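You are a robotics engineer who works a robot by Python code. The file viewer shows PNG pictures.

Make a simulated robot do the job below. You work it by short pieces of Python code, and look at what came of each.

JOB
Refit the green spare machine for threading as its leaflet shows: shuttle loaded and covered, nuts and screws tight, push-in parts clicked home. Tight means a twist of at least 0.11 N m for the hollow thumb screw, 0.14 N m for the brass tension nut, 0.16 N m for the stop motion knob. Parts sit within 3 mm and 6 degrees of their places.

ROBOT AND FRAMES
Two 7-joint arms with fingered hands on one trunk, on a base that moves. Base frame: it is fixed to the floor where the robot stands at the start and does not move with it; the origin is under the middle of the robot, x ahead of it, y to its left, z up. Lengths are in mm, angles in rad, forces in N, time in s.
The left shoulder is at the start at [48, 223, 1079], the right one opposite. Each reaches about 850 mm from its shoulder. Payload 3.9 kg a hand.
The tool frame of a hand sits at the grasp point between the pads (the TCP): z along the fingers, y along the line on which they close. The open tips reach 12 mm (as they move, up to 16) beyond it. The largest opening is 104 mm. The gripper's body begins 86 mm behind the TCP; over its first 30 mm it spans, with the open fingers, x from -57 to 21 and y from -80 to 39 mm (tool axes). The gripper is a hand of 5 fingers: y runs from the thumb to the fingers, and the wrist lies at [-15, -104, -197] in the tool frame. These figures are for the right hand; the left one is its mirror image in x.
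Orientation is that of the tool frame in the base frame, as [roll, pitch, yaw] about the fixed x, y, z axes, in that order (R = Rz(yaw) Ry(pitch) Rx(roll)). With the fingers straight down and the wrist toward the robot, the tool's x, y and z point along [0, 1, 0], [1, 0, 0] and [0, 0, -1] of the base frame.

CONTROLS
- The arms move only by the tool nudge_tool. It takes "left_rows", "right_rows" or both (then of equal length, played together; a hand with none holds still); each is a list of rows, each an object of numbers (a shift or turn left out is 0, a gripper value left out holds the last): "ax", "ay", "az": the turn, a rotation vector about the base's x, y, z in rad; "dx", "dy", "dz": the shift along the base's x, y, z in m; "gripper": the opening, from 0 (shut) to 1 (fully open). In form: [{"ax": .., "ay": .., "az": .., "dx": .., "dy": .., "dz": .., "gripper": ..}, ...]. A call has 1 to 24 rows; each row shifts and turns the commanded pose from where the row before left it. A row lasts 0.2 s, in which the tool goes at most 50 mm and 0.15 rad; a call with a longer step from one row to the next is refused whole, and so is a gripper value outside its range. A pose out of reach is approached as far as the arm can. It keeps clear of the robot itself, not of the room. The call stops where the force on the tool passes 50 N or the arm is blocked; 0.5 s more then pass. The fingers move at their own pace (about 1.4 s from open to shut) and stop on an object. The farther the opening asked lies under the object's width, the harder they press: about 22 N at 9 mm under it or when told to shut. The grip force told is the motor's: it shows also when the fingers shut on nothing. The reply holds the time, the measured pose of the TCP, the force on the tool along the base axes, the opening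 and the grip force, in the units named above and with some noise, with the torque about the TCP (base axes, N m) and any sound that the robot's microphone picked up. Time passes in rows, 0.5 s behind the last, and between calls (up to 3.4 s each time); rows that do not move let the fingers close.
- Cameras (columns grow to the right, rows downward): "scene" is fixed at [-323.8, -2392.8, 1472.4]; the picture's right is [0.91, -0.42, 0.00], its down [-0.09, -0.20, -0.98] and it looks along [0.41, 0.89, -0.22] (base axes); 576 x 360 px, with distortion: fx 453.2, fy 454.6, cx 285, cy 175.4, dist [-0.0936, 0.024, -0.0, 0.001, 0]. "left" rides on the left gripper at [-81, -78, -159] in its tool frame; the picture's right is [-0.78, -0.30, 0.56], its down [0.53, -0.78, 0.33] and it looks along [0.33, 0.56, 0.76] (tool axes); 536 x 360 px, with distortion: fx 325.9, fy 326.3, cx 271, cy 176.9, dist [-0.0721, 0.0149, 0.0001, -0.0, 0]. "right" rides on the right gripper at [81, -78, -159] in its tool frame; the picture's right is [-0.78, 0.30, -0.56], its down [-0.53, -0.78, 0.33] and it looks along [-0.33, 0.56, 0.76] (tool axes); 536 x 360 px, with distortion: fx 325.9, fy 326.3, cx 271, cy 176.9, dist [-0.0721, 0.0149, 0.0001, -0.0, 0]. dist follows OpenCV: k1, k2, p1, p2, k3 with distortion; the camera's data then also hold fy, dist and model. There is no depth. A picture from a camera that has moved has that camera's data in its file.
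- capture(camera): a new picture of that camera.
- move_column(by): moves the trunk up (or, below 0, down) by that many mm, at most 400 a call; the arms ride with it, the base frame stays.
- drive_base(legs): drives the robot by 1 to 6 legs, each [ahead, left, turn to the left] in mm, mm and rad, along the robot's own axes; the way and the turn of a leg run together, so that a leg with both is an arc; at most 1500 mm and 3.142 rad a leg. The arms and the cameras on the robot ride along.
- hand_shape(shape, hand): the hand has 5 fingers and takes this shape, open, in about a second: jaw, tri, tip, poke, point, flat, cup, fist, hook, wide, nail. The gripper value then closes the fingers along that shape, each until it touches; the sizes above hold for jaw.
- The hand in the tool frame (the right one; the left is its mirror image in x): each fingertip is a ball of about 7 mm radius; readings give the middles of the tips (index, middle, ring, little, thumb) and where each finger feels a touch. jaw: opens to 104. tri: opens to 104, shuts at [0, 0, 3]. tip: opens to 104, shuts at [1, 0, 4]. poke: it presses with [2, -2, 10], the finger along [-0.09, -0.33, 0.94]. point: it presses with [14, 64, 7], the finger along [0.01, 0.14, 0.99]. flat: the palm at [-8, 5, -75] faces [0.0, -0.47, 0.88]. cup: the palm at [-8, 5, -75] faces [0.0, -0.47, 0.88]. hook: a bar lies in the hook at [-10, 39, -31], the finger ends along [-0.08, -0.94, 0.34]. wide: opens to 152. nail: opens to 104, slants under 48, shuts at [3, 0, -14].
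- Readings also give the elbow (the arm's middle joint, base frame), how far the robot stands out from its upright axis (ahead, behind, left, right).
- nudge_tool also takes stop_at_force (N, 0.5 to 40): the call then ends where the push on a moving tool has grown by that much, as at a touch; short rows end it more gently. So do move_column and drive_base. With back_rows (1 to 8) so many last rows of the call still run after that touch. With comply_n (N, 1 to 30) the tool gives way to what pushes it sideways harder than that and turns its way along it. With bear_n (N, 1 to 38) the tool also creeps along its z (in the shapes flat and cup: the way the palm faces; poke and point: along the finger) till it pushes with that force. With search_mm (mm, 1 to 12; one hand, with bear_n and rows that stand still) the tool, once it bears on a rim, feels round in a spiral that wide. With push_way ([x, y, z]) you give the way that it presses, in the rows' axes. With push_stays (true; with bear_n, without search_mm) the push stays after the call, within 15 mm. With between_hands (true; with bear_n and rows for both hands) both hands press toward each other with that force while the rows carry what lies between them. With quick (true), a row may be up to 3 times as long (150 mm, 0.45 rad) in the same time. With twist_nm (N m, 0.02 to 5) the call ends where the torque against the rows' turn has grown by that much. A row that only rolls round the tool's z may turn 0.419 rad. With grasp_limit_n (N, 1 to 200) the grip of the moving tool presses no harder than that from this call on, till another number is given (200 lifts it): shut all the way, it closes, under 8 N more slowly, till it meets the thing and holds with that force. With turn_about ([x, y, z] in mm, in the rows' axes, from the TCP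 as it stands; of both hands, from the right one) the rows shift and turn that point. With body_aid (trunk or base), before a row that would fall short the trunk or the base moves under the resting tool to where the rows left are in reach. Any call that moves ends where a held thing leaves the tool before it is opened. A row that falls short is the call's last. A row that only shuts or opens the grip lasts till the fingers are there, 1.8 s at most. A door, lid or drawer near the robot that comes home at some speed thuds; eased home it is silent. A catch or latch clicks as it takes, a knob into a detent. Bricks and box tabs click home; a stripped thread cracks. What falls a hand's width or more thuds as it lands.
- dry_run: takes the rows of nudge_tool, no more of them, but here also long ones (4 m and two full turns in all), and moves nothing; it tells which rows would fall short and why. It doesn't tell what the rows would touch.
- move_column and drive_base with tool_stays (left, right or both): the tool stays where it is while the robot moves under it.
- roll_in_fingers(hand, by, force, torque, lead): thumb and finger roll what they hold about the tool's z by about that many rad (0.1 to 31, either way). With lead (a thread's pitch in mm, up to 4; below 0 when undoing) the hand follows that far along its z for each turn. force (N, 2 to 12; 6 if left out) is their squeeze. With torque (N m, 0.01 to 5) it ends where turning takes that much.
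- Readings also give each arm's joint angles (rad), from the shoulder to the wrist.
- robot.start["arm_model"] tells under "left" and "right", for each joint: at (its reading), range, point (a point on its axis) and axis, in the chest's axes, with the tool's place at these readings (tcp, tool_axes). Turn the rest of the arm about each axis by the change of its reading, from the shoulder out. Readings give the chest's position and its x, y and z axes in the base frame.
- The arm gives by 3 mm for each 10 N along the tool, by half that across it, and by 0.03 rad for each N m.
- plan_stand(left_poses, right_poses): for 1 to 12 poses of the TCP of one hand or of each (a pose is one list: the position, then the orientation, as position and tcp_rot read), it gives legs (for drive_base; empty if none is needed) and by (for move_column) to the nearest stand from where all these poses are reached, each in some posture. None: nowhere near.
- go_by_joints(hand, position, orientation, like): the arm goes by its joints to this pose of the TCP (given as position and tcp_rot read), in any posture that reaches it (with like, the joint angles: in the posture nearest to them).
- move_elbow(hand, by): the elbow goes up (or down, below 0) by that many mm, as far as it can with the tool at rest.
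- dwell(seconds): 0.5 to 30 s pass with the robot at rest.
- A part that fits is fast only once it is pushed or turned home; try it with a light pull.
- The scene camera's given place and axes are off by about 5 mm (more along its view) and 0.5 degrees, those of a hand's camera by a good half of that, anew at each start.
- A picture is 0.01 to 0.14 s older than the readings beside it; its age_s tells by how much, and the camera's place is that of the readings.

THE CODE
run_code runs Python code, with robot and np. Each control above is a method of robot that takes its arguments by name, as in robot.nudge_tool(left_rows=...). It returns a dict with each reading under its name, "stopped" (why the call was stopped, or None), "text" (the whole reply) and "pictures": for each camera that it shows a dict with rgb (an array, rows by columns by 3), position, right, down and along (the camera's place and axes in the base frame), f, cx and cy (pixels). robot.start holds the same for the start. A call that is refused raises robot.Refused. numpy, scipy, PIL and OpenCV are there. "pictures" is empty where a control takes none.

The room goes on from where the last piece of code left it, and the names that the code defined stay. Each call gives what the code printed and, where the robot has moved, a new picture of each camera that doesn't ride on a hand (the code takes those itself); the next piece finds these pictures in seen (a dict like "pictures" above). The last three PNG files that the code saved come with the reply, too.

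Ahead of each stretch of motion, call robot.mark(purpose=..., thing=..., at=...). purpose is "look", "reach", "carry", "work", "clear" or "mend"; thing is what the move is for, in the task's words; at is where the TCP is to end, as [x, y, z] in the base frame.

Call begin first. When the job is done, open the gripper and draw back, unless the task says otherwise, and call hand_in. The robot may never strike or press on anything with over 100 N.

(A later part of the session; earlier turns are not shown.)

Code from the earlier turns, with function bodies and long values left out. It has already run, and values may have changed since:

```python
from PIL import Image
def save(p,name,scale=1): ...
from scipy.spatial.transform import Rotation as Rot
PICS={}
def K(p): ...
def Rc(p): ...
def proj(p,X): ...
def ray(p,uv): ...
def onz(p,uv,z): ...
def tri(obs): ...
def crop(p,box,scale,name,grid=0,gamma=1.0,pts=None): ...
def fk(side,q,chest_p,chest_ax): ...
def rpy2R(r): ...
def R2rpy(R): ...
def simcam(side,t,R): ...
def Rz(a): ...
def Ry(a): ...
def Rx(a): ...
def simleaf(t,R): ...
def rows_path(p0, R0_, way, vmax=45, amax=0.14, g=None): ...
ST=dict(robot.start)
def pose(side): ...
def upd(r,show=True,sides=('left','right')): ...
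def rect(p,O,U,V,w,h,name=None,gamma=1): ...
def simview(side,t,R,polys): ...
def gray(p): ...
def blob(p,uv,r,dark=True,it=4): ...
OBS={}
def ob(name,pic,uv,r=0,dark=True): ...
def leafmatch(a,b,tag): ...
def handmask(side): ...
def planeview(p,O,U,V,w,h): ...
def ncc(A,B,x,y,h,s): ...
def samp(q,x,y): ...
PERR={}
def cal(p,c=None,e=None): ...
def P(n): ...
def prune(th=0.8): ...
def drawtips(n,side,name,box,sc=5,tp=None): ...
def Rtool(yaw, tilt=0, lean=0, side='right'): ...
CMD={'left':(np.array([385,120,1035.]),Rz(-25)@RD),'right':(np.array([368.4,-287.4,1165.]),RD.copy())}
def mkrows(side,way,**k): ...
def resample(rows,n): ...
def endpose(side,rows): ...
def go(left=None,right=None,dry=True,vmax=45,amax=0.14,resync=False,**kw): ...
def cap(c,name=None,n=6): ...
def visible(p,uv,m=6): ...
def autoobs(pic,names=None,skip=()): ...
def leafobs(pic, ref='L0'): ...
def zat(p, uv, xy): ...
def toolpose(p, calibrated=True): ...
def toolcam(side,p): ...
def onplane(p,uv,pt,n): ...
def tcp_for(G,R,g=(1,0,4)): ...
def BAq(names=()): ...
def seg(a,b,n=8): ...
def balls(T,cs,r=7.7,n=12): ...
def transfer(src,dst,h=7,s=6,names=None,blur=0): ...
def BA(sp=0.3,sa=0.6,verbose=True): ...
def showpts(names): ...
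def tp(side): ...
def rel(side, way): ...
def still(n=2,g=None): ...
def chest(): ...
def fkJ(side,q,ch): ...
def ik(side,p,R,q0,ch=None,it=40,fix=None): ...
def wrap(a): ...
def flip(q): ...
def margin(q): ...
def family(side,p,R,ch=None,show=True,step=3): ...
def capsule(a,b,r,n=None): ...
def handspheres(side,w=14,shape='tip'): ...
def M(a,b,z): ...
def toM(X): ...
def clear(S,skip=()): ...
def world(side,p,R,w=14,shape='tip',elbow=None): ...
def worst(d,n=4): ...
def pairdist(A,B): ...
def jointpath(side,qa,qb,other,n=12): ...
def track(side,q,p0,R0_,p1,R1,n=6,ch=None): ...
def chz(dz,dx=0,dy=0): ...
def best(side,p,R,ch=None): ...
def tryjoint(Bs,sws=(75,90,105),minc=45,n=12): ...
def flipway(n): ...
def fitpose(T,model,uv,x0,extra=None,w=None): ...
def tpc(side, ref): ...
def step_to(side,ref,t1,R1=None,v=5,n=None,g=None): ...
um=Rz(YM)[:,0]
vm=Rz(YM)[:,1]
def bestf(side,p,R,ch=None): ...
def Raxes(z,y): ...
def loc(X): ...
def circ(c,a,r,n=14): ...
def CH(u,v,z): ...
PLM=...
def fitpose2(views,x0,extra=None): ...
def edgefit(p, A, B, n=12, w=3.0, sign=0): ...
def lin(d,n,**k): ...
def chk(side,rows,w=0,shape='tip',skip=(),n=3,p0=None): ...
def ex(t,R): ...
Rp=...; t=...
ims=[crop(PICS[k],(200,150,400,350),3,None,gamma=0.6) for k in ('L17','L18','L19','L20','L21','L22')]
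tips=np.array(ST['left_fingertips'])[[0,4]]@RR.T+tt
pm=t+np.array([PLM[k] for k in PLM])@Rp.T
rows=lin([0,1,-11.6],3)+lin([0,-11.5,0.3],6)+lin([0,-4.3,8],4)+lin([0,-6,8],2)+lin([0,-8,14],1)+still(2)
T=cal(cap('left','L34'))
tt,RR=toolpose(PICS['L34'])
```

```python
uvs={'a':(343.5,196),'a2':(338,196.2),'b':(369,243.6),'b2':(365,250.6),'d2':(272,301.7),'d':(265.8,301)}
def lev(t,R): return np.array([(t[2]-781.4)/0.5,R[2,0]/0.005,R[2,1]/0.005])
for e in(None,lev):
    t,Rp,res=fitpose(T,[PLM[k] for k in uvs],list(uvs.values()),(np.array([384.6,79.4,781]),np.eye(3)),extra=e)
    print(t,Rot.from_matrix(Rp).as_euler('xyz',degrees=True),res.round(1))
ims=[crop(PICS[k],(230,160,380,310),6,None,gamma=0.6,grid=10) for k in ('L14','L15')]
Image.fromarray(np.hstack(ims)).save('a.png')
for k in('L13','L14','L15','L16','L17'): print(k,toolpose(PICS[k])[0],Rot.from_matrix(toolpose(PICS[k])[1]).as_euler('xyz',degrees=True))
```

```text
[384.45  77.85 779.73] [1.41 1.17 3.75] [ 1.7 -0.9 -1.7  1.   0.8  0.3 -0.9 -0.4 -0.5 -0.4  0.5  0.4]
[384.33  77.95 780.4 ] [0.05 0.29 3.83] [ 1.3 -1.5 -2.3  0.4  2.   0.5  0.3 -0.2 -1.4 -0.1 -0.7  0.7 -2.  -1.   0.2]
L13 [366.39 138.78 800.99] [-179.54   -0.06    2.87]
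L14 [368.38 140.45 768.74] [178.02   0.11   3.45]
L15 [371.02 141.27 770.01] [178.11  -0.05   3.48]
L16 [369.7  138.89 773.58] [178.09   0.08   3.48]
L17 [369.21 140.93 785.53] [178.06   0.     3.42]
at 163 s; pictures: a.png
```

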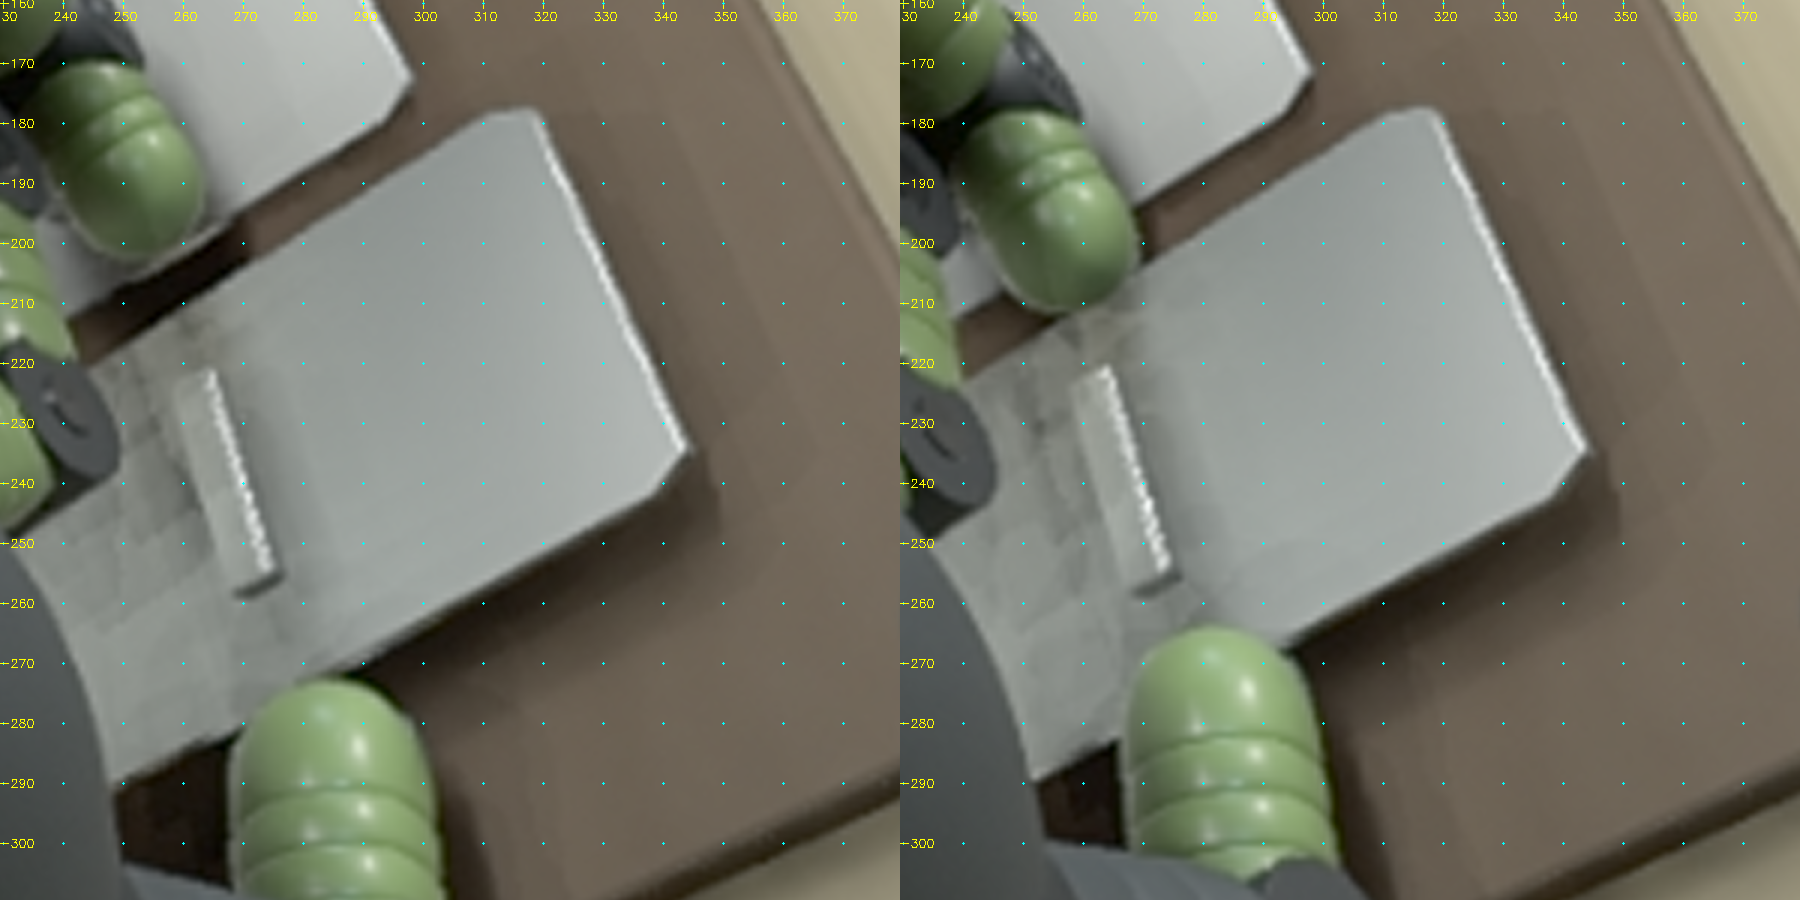

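```python
t2,Rp2=t.copy(),Rp.copy()
uv14={'a':(318.3,178.5),'a2':(310.5,178.3),'b':(343.5,234.7),'b2':(337.8,241.8)}
TC=toolcam('left',PICS['L14']); R14=toolpose(PICS['L14'])[1]
def lev14(t,R): W=R14@R; return np.array([W[2,0]/0.003,W[2,1]/0.003])
tg,Rg,res=fitpose(TC,[PLM[k] for k in uv14],list(uv14.values()),(np.array([-1.3,0,-12]),R14.T@Rz(3)),extra=lev14)
print('plate 1 in tool',tg,Rot.from_matrix(R14@Rg).as_euler('xyz',degrees=True),res.round(1))
TC=toolcam('left',PICS['L34']); R34=toolpose(PICS['L34'])[1]
def lev34(t,R): W=R34@R; return np.array([W[2,0]/0.003,W[2,1]/0.003])
tg2,Rg2,res=fitpose(TC,[PLM[k] for k in uvs],list(uvs.values()),(np.array([0,0,32]),R34.T@Rz(3)),extra=lev34)
print('plate 2 in tool',tg2,Rot.from_matrix(R34@Rg2).as_euler('xyz',degrees=True),res.round(1))
uv4={k:uvs[k] for k in uv14}
print(fitpose(TC,[PLM[k] for k in uv4],list(uv4.values()),(np.array([0,0,32]),R34.T@Rz(3)),extra=lev34)[0])
robot.mark(purpose='reach',thing='second slide plate',at=[385,78,770])
r=upd(robot.hand_shape(shape='nail',hand='left'),sides=('left',))
Rg_=Rtool(-86.4,0,1.8,'left')
r=go(left=mkrows('left',[(CMD['left'][0]+[1.5,-0.5,-22],Rg_,0.445,6)])+still(3,0.445),grasp_limit_n=12)
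T=cal(cap('left','L35')); tt,RR=toolpose(PICS['L35']); print(tt)
crop(T,(220,160,390,325),6,'a.png',grid=10,gamma=0.7)
```

```text
plate 1 in tool [ 1.21  0.16 -8.86] [-0.02 -0.    2.6 ] [ 0.1 -1.6  0.3  1.7  0.1 -1.  -0.4  1.   0.  -0.1]
plate 2 in tool [ 1.44  1.51 32.22] [0.02 0.03 3.95] [ 1.1 -0.5 -2.4  1.3  1.5  0.4 -0.1 -0.5 -0.5 -0.8  0.2  0.1 -0.2  0.1]
[ 1.59  2.18 32.9 ]
t 163.7 stopped: None
  left [384.1, 81.5, 813.0] [-3.14, 0.003, 0.054] F [-0.2, -0.1, -0.4] T [-0.01, 0.02, 0.0] w 96.7 gf 0.0
t 165.7 stopped: None
  left [384.7, 82.4, 791.8] [3.111, -0.004, 0.059] F [-0.3, -0.5, 0.4] T [-0.02, 0.0, -0.04] w 46.5 gf 0.1
   tips [-0.7, 30.3, -13.7] [-1.1, -31.4, -15.1] elbow [102.6, 252.6, 1045.5] q [0.942, 1.428, -1.018, 1.719, 2.122, -1.215, -1.422] err [0.4 0.7 0.4]
   > left_mean force: [0.07, 0.02, 0.07]
   > right_mean force: [0.04, -0.1, 0.14]
[384.93  80.04 791.09]
at 166 s; pictures: scene, a.png
```

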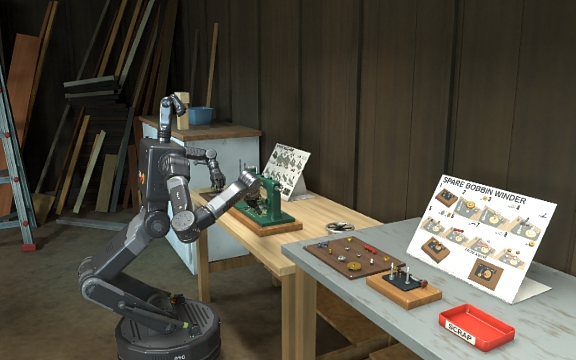

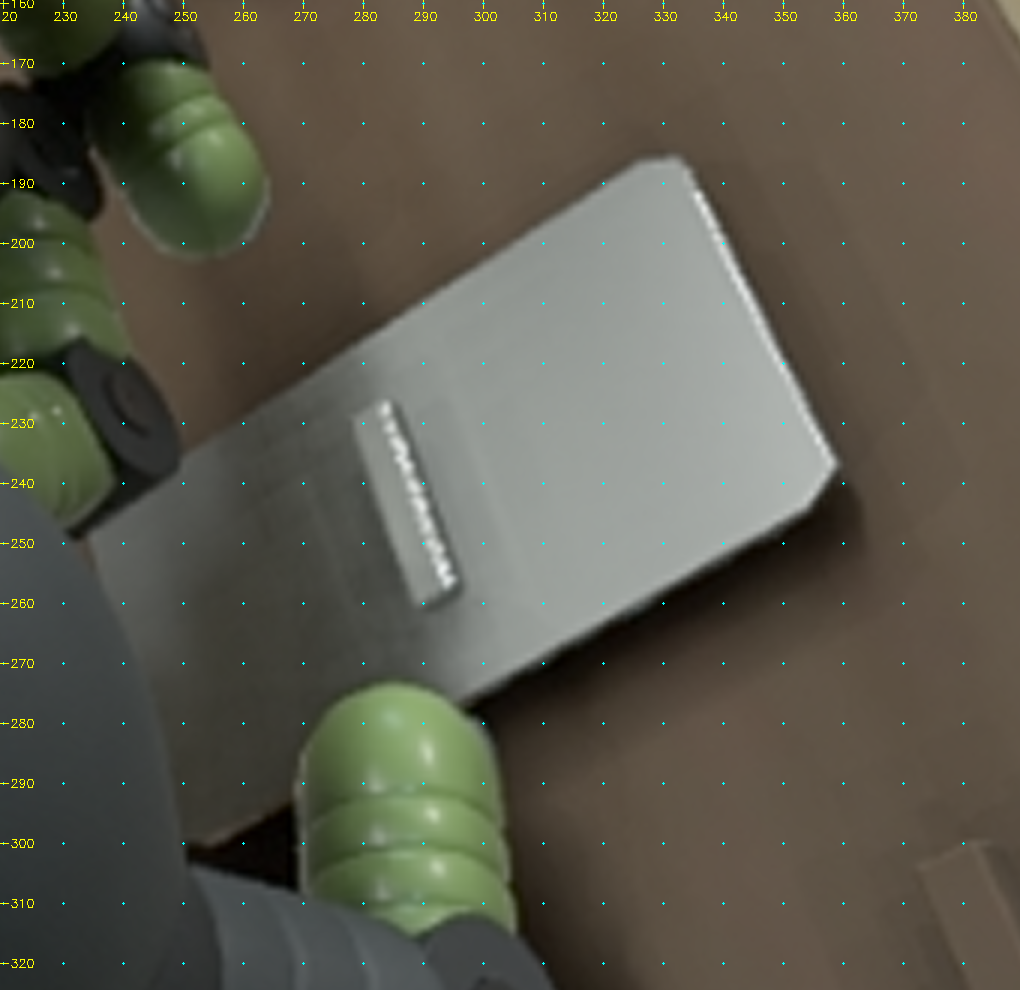

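```python
def intool(name,uvs,depth):
    # points at a given depth below the TCP (world z), in world axes from the TCP
    p=PICS[name]; TC=toolcam(p['cam'],p); R=toolpose(p)[1]; out=[]
    for uv in uvs:
        d=R@np.ravel(ray(TC,uv)); o=R@TC['position']; s=(-depth-o[2])/d[2]; out.append(o+s*d)
    return np.array(out)
a=intool('L14',[(258.5,223),(265,220.5),(268.5,258),(275.3,254)],769.5-783.8); print(a,a.mean(0))
b=intool('L35',[(278,229.5),(285,226),(288.5,260),(295.8,256.5)],791.2-783.8); print(b,b.mean(0))
a2=intool('L14',list(uv14.values()),769.5-781.4); print(a2,a2.mean(0))
b2=intool('L35',[(333,186),(326,186),(358.5,236.8),(354,244.2)],791.2-781.4); print(b2,b2.mean(0))
```

```text
[[ 2.54 -9.73 14.3 ]
 [-1.96 -9.09 14.3 ]
 [ 1.57 11.85 14.3 ]
 [-3.03 11.55 14.3 ]] [-0.22  1.15 14.3 ]
[[  3.22 -11.68  -7.4 ]
 [ -2.11 -11.5   -7.4 ]
 [  1.92   9.03  -7.4 ]
 [ -3.27   9.08  -7.4 ]] [-0.06 -1.27 -7.4 ]
[[-38.75 -16.95  11.9 ]
 [-34.68 -19.57  11.9 ]
 [-40.39  17.41  11.9 ]
 [-36.5   19.34  11.9 ]] [-37.58   0.06  11.9 ]
[[-38.77 -20.75  -9.8 ]
 [-34.8  -23.11  -9.8 ]
 [-41.05  13.78  -9.8 ]
 [-37.24  16.36  -9.8 ]] [-37.96  -3.43  -9.8 ]
at 166 s; pictures: none, as the robot has not moved
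```

```python
r=go(left=lin([-1.2,-2.1,-10],2)+lin([0,0,-11.7],3)+still(1),stop_at_force=4)
T=cal(cap('left','L36')); i1=crop(T,(230,160,380,310),6,None,grid=10,gamma=0.6); print(toolpose(PICS['L36'])[0])
Image.fromarray(np.hstack([i1,crop(PICS['L14'],(230,160,380,310),6,None,gamma=0.6,grid=10)])).save('a.png')
```

```text
t 167.0 stopped: None
  left [384.7, 79.5, 770.0] [3.111, -0.004, 0.059] F [-0.2, -0.5, 0.5] T [0.03, -0.04, -0.03] w 46.7 gf 0.0
   tips [-0.7, 30.3, -13.7] [-1.1, -31.4, -15.1] elbow [102.5, 253.5, 1038.0] q [0.906, 1.41, -1.035, 1.705, 2.114, -1.175, -1.454] err [ 1.6 -0.1  0.3]
[385.75  78.86 768.72]
at 167 s; pictures: scene, a.png
```

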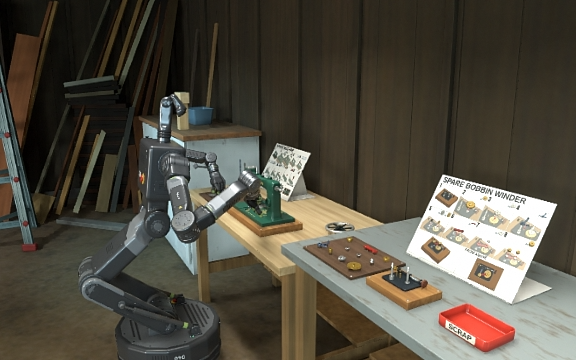

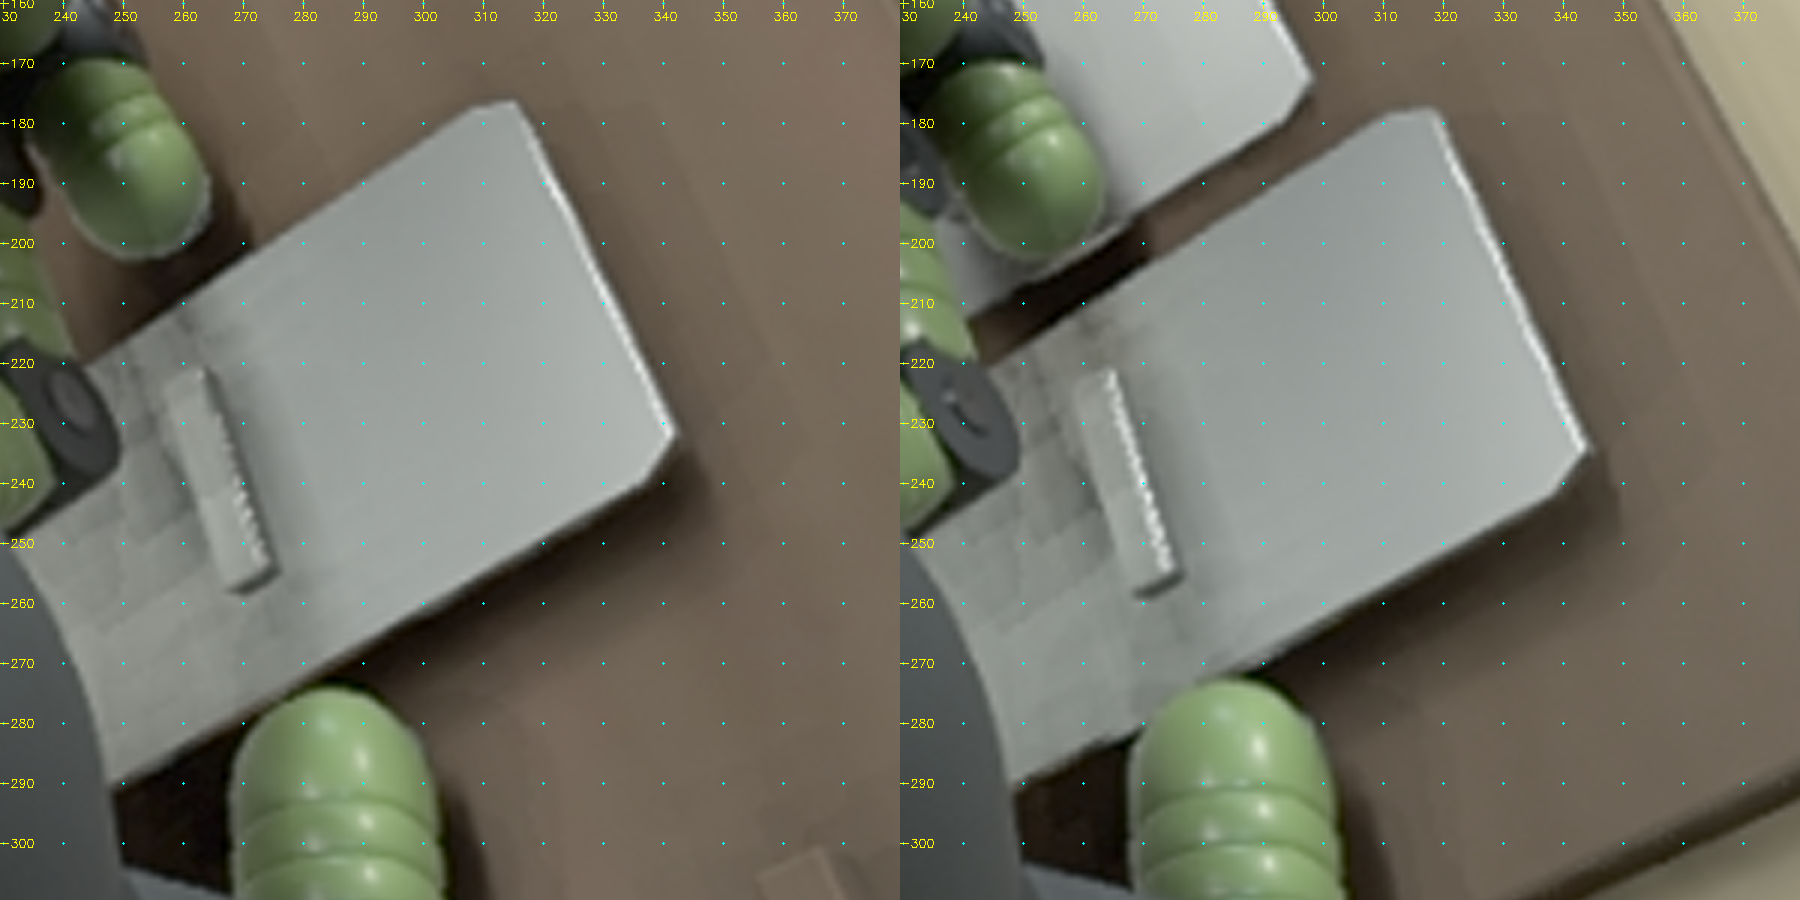

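```python
r=go(left=still(3,0.25),grasp_limit_n=5)
robot.mark(purpose='carry',thing='second slide plate',at=[394,-359,808])
r=go(left=lin([0,0,5],2)+lin([0,0,12],2)+still(2))
T=cal(cap('left','L37')); i1=crop(T,(230,160,380,310),6,None,grid=10,gamma=0.6)
Image.fromarray(np.hstack([i1,crop(PICS['L17'],(230,160,380,310),6,None,gamma=0.6,grid=10)])).save('a.png')
for k in('L19','L20','L21','L22'): print(k,loc(toolpose(PICS[k])[0]),Rot.from_matrix(toolpose(PICS[k])[1]).as_euler('xyz',degrees=True))
```

```text
t 168.6 stopped: None
  left [383.9, 79.8, 770.5] [3.11, -0.003, 0.061] F [0.8, 1.0, 2.7] T [0.03, 0.01, 0.01] w 33.2 gf 5.1
   tips [-2.5, 22.7, -13.9] [-2.1, -26.1, -14.7] elbow [102.5, 253.5, 1038.0] q [0.908, 1.412, -1.033, 1.705, 2.114, -1.175, -1.452] err [0.8 0.2 0.8]
   > left_mean force: [0.38, 0.11, 1.1]
   > left_touch: [[1.5, 18.4, -8.7], -, -, -, [-1.5, -20.3, -10.0]]
   > right_mean force: [-0.04, 0.13, -0.02]
t 169.9 stopped: None
  left [383.8, 80.6, 787.6] [3.11, -0.004, 0.059] F [-0.5, 0.2, -0.5] T [0.01, -0.04, 0.02] w 33.0 gf 4.7
   tips [-2.5, 22.7, -13.9] [-0.8, -25.3, -13.4] elbow [103.0, 256.6, 1041.1] q [0.927, 1.424, -1.014, 1.721, 2.119, -1.204, -1.426] err [0.7 1.  0.9]
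   > left_mean force: [0.13, 0.27, -0.47]
   > left_touch: [[0.8, 19.2, -7.1], -, -, -, [-2.8, -20.9, -8.6]]
   > right_mean force: [-0.31, -0.58, 0.32]
L19 [[-12.83  -1.45  20.82]] [178.44  -8.93   2.87]
L20 [[-5.86 -0.29  2.42]] [178.55  -8.91   2.3 ]
L21 [[-8.2  -0.16 -2.19]] [178.44  -8.98   2.29]
L22 [[-5.66 -0.8  10.38]] [178.62  -9.07   2.31]
at 170 s; pictures: scene, a.png
```

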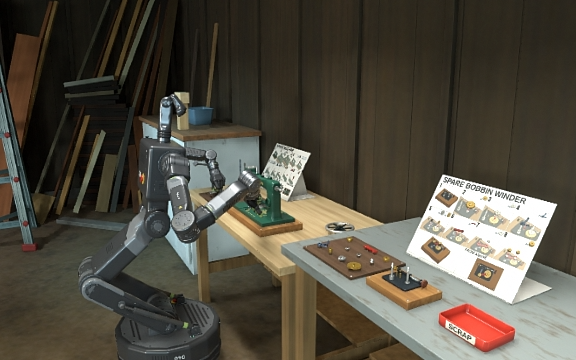

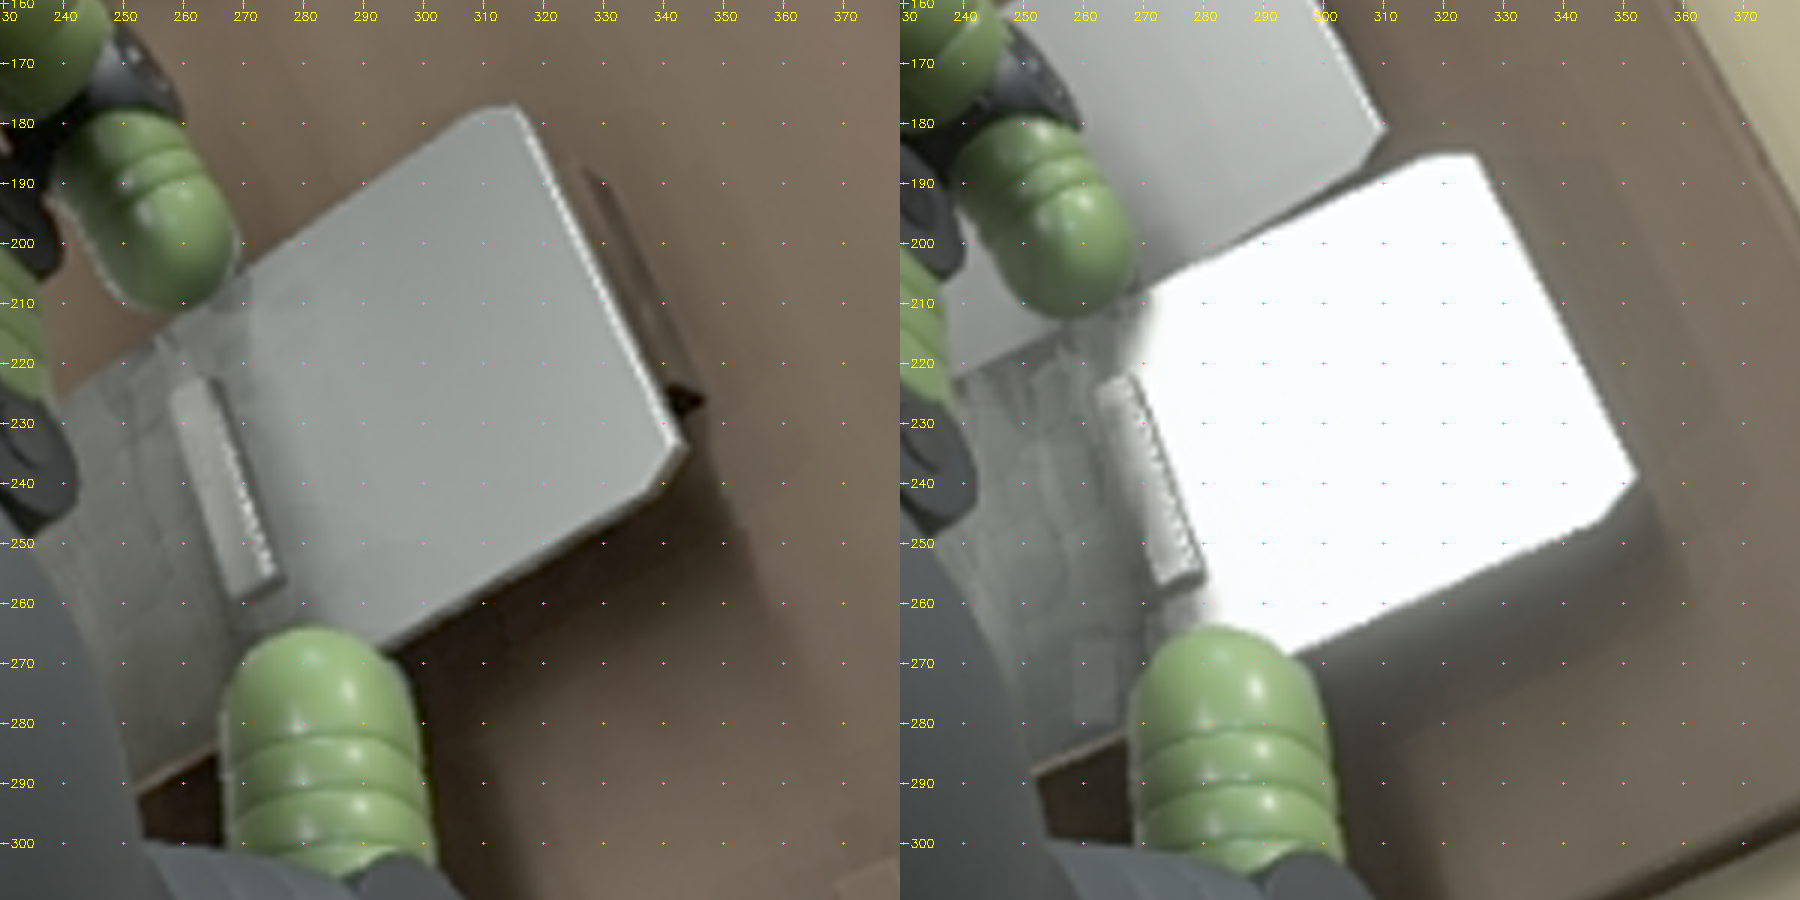

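```python
Rc_=Rtool(-87.4,9,1.6,'left'); print(Rot.from_matrix(Rc_).as_euler('xyz',degrees=True))
p,R=CMD['left']
way=[(p+[-1,-8,12],R,None,8),(np.array([378,20,835.]),Rtool(-87,3,1.7,'left'),None,22),(np.array([372,-200,845.]),Rc_,None,28),(np.array([378,-330,838.]),Rc_,None,26),(CH(-12,-0.5,17),Rc_,None,12)]
rows=mkrows('left',way)
if chk('left',rows,w=33,shape='nail'):
    r=go(left=rows+still(24-len(rows) if len(rows)>22 else 2))
    T=cal(cap('left','L38')); i1=crop(T,(200,130,380,310),5,None,grid=10,gamma=0.6); print(loc(toolpose(PICS['L38'])[0]))
    Image.fromarray(np.hstack([i1,crop(PICS['L19'],(200,130,380,310),5,None,gamma=0.6,grid=10)])).save('a.png')
    crop(cap('right','R34'),(270,0,390,120),7,'b.png',gamma=0.7)
```

```text
[178.4  -9.    2.6]
22 rows; least clearance [('head', (11, 15)), ('arm', (18, 22)), ('bed', (18, 22)), ('knob', (24, 1)), ('table', (26, 1))]
every row is in reach
t 175.5 stopped: None
  left [391.2, -358.8, 826.4] [3.109, -0.156, 0.049] F [-0.3, -0.1, -0.2] T [0.01, 0.03, 0.0] w 32.9 gf 4.5
   tips [-2.5, 22.7, -13.9] [-0.8, -25.3, -13.4] elbow [330.1, 39.3, 945.3] q [1.232, 0.401, -1.255, 2.004, 1.11, -1.162, -0.084] err [ 1.16  1.72 -0.17]
   > left_mean force: [-0.03, 0.32, -0.49]
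   > left_touch: [[2.0, 18.3, -8.8], -, -, -, [-2.5, -20.3, -7.7]]
   > right_mean force: [0.18, 0.11, 0.07]
[[-10.88   0.21  16.47]]
at 176 s; pictures: scene, a.png, b.png
```

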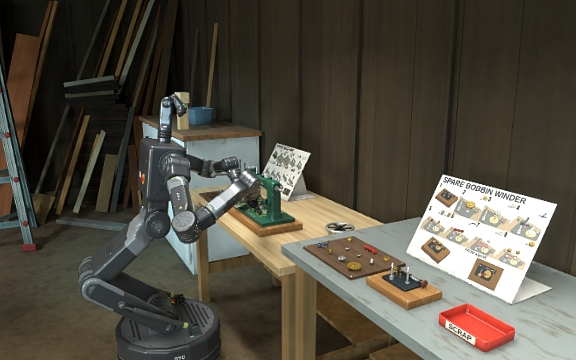

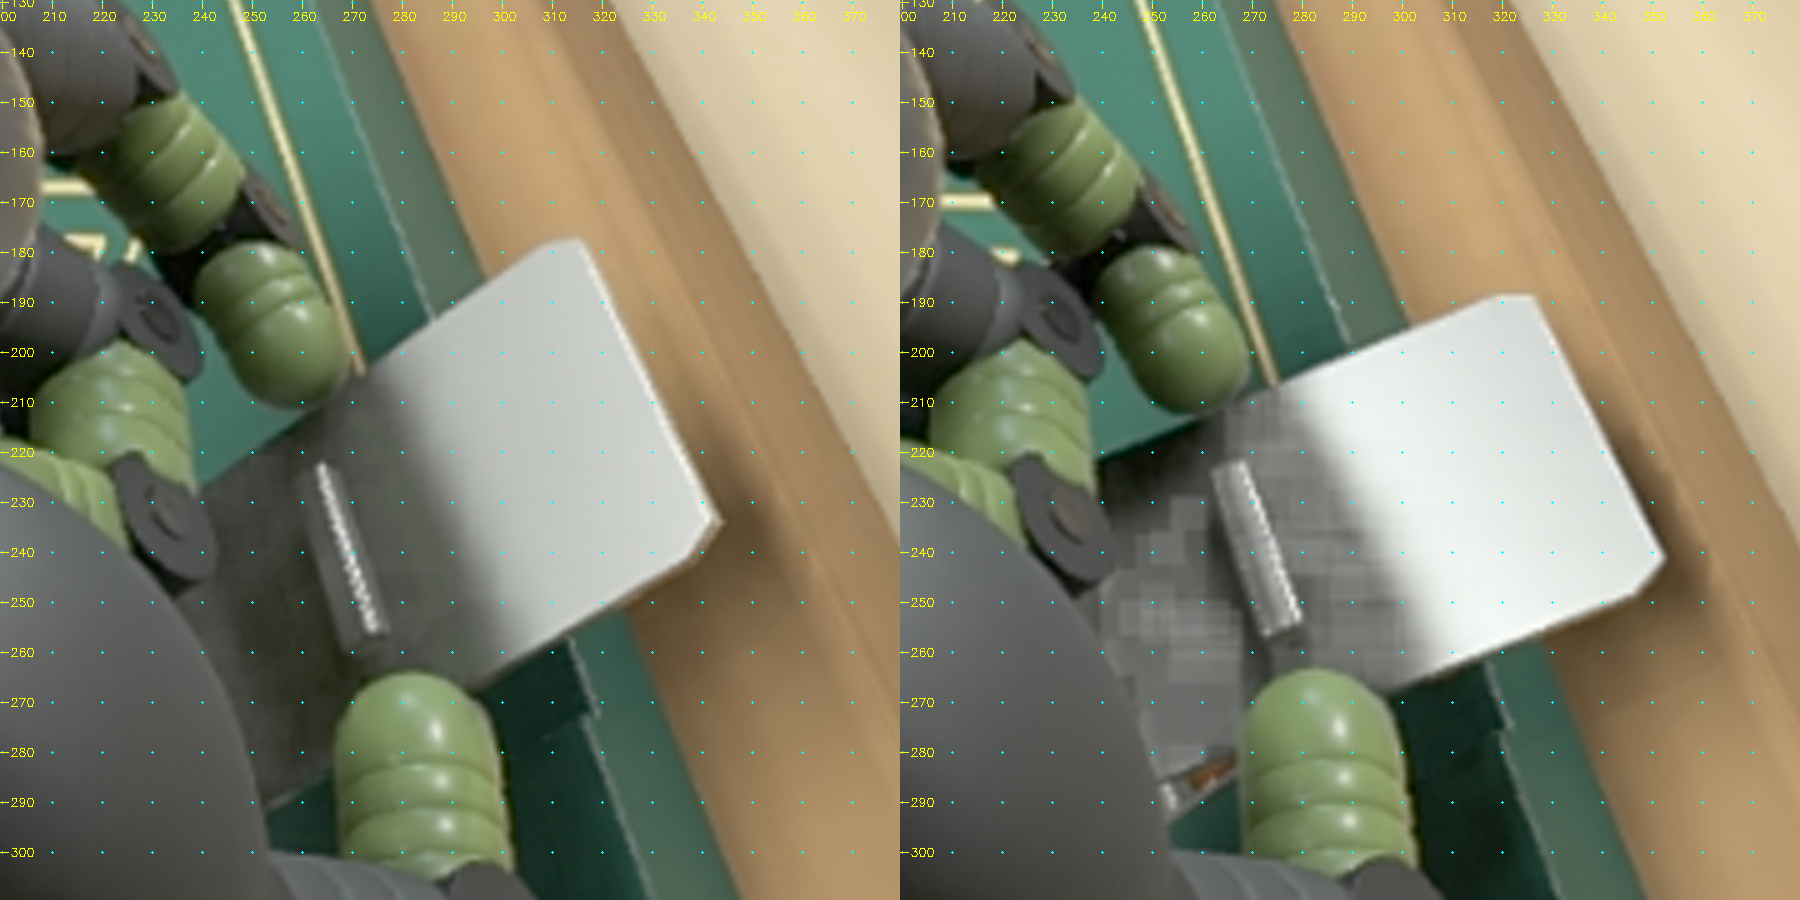

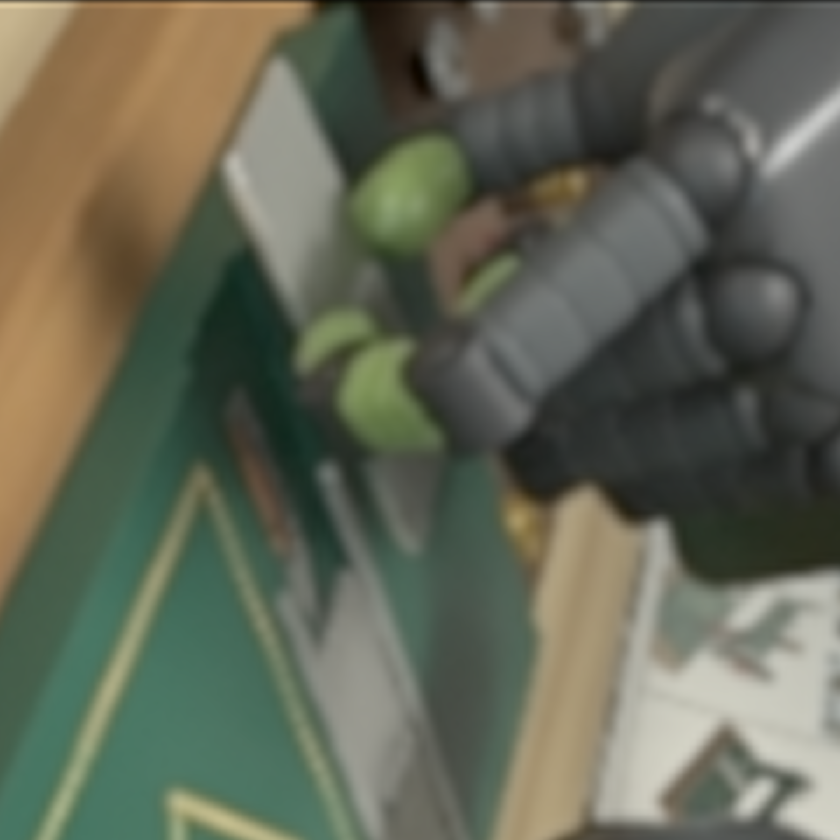

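```python
r=go(left=lin(um*3+vm*(-0.3)+[0,0,-14],3)+still(2),stop_at_force=3)
T=cal(cap('left','L39')); print(loc(toolpose(PICS['L39'])[0]))
ims=[crop(PICS[k],(240,170,360,290),7,None,gamma=0.5,grid=10) for k in ('L39','L20','L21','L22')]
Image.fromarray(np.vstack([np.hstack(ims[:2]),np.hstack(ims[2:])])).save('a.png')
print([k for k in PERR])
```

```text
t 176.7 stopped: None
  left [392.9, -361.0, 812.4] [3.109, -0.155, 0.049] F [0.3, 0.2, -1.2] T [0.0, 0.0, 0.0] w 32.9 gf 4.9
   tips [-2.5, 22.7, -13.9] [-0.8, -25.3, -13.4] elbow [324.1, 43.8, 935.9] q [1.208, 0.401, -1.271, 1.984, 1.087, -1.136, -0.103] err [-0.15 -0.33 -0.17]
   > left_mean force: [0.11, -0.32, -0.64]
   > left_touch: [[1.0, 18.4, -7.9], -, -, -, [-2.6, -20.7, -8.7]]
   > right_mean force: [-0.19, 0.03, 0.27]
[[-8.71 -0.69  0.98]]
['L0', 'L1', 'L2', 'L3', 'R0', 'S1', 'R3', 'R4', 'L4', 'L6', 'R2', 'R4b', 'R7', 'R8', 'R9', 'R12', 'R11', 'R14', 'R15', 'R17', 'R20', 'L7', 'R21', 'L8', 'L12', 'L13', 'L19', 'R22', 'L20', 'R23', 'L21', 'R24', 'L22', 'R25', 'R26', 'R27', 'L25', 'R28', 'R30']
at 177 s; pictures: scene, a.png
```

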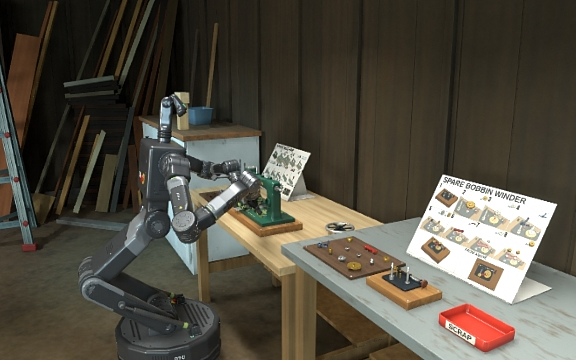

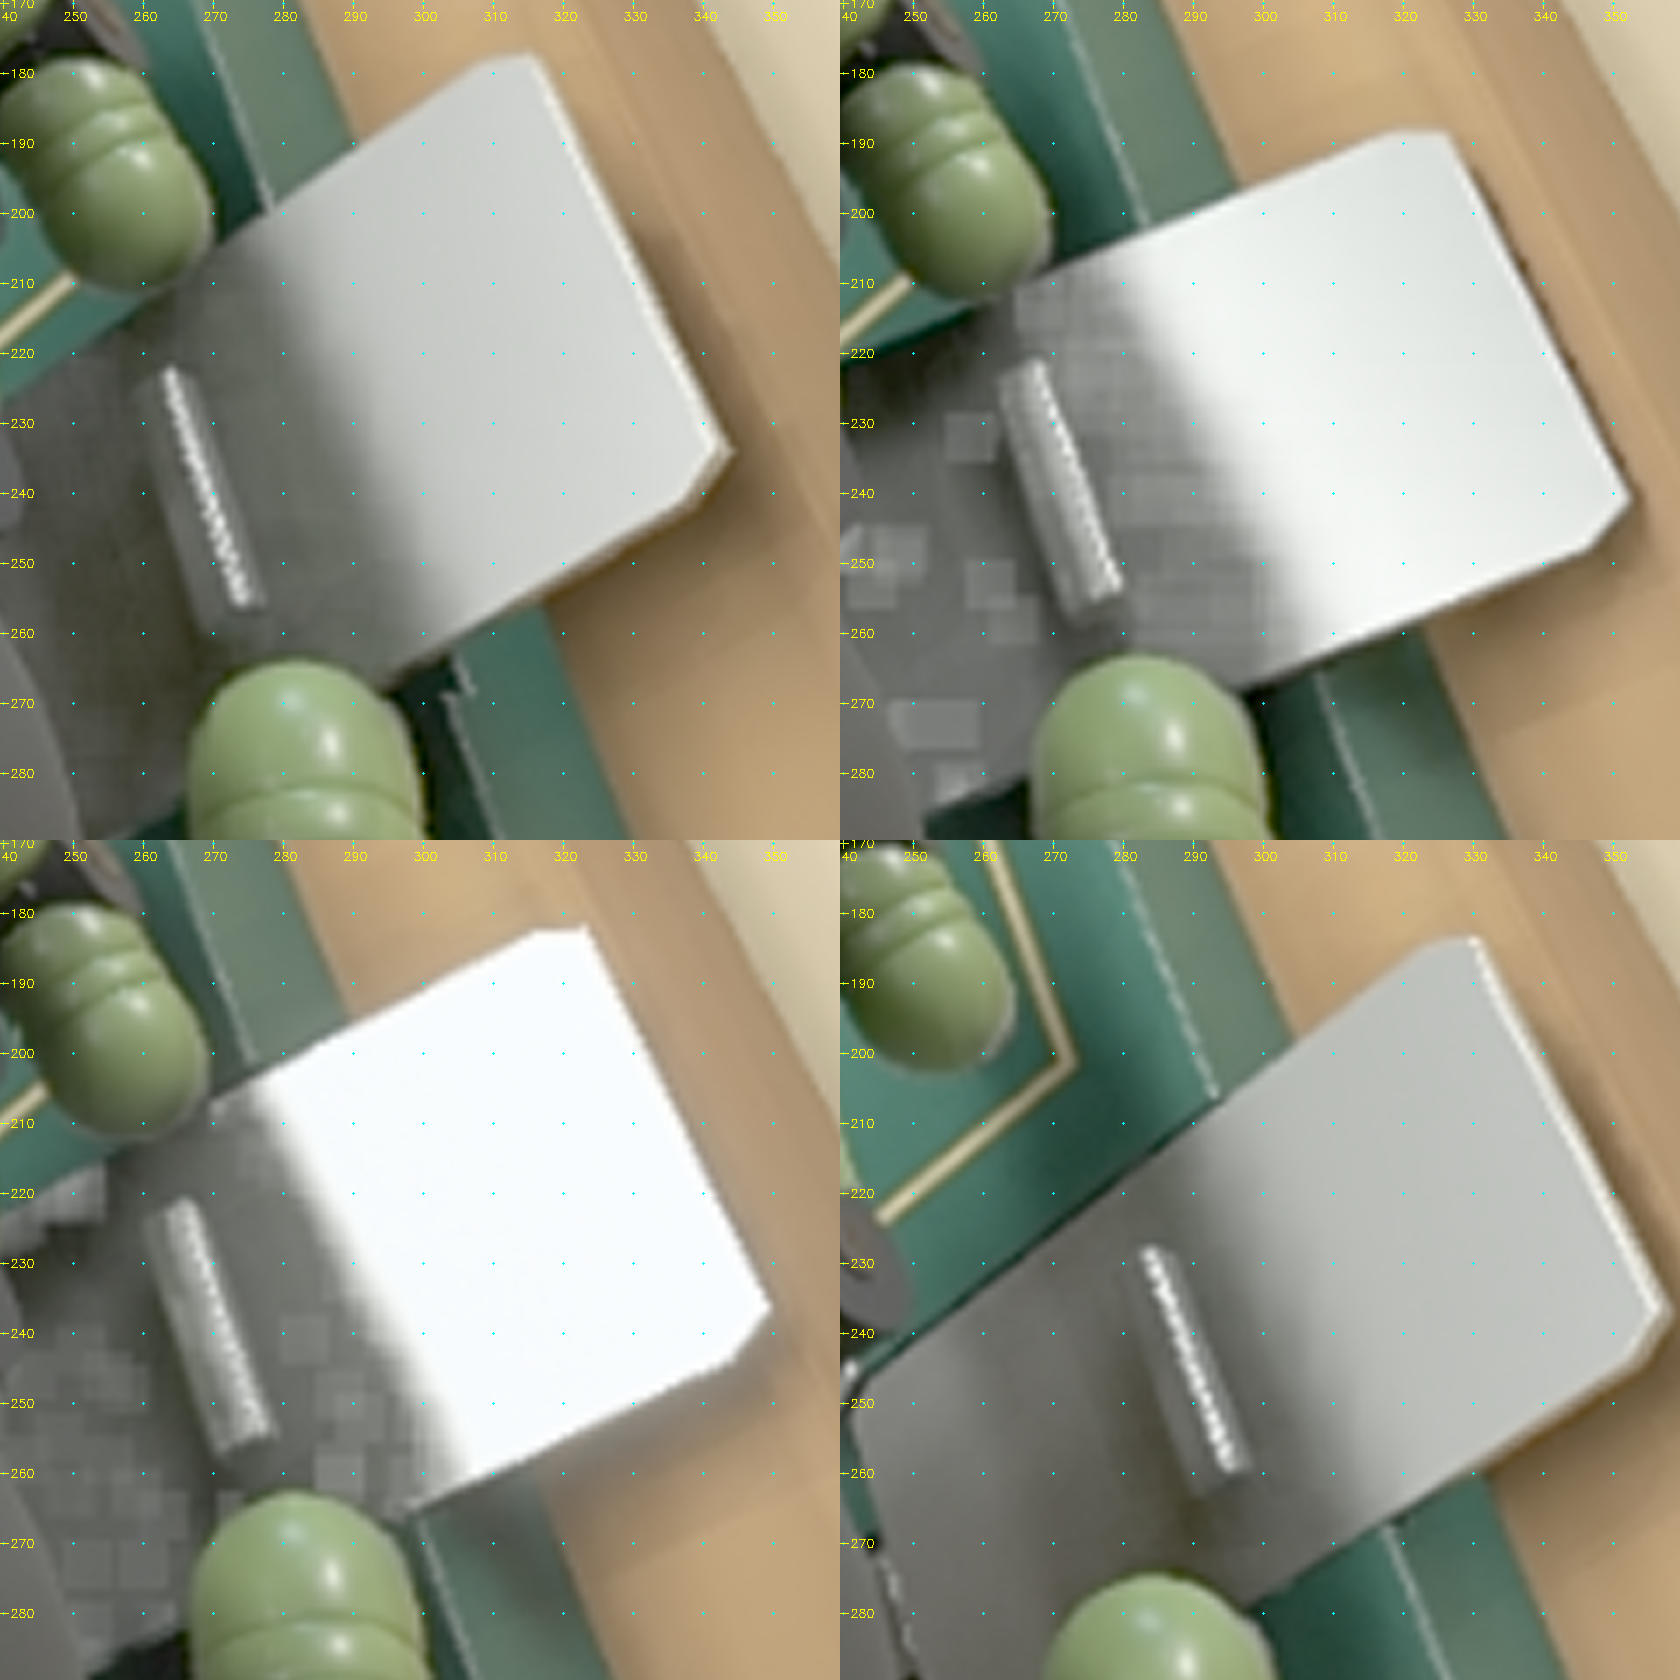

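```python
print([n for n in OBS if 'L20' in OBS[n] or 'L21' in OBS[n]])
crop(T,(0,0,536,360),2,'a.png',grid=20,gamma=0.7)
```

```text
[]
at 177 s; pictures: a.png
```

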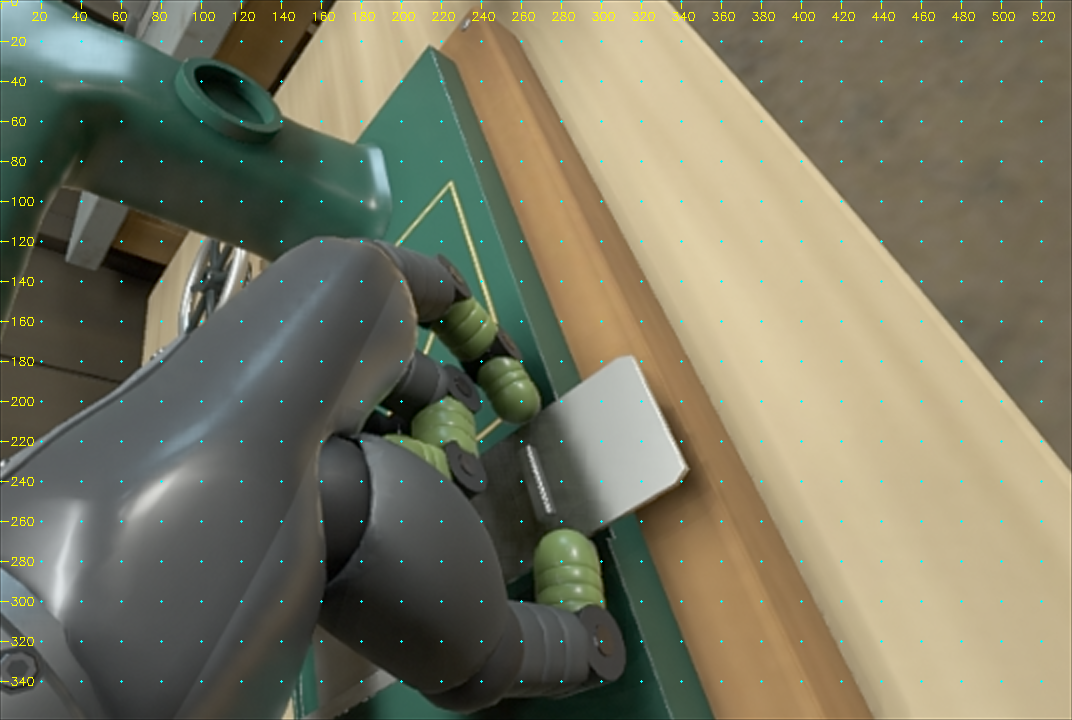

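```python
crop(T,(285,245,325,285),22,'a.png',grid=5,gamma=0.6)
TC=toolcam('left',PICS['L39']); R39=toolpose(PICS['L39'])[1]
for zt in(811.3,812.3):
    n=intool('L39',[(303.3,269.2),(307,268.2)],zt-813)[0]; n2=intool('L39',[(307,268.2)],zt-809.8)[0]
    print(zt,'notch top u,v',n@um,n@vm,'floor',n2@um,n2@vm)
uvp={'a':(315.3,177.7),'a2':(308.5,178.3),'b':(342.5,233),'b2':(337,240.3)}
for zz in(-11.0,-12,-13):
    def ex(t,R): return np.array([(t[2]-zz)/0.1])
    tg,Rg,res=fitpose(TC,[PLM[k] for k in uvp]+[(-2.5,-10.5,2.4),(-2.5,10.5,2.4),(2.5,10.5,2.4)],list(uvp.values())+[(264.3,222),(275,256),(268,259.5)],(np.array([1,0,-12]),R39.T@Rz(3)),extra=ex)
    w=R39@tg; print(zz,'centre u,v,z',w@um,w@vm,w[2],Rot.from_matrix(R39@Rg).as_euler('xyz',degrees=True),res.round(1))
```

```text
811.3 notch top u,v -9.693847655575057 21.973691056550088 floor -9.993493470591922 21.307420835686546
812.3 notch top u,v -9.027414901767644 21.566149836637692 floor -9.344131965633242 20.904356615363476
-11.0 centre u,v,z -0.5532529603116194 1.56014357355425 10.99246480901267 [ 0.77 -8.83  3.9 ] [ 1.3 -1.3 -1.   0.9  0.3 -1.  -0.3  1.2 -0.2  0.4  0.2 -1.3 -0.5  1.   0.1]
-12 centre u,v,z -1.1020935987134683 2.111498020755441 11.872368558444103 [ 1.33 -8.68  3.97] [ 1.7 -1.9 -0.7  0.4  0.6 -1.2 -0.1  1.2 -0.5  0.6 -0.4 -0.9 -1.2  1.6  0.4]
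-13 centre u,v,z -1.6493701180086913 2.6612764278346206 12.751550961614473 [ 1.88 -8.54  4.03] [ 2.1 -2.5 -0.3 -0.1  0.9 -1.5  0.1  1.1 -0.8  0.8 -1.  -0.4 -1.9  2.2  0.7]
at 177 s; pictures: a.png
```

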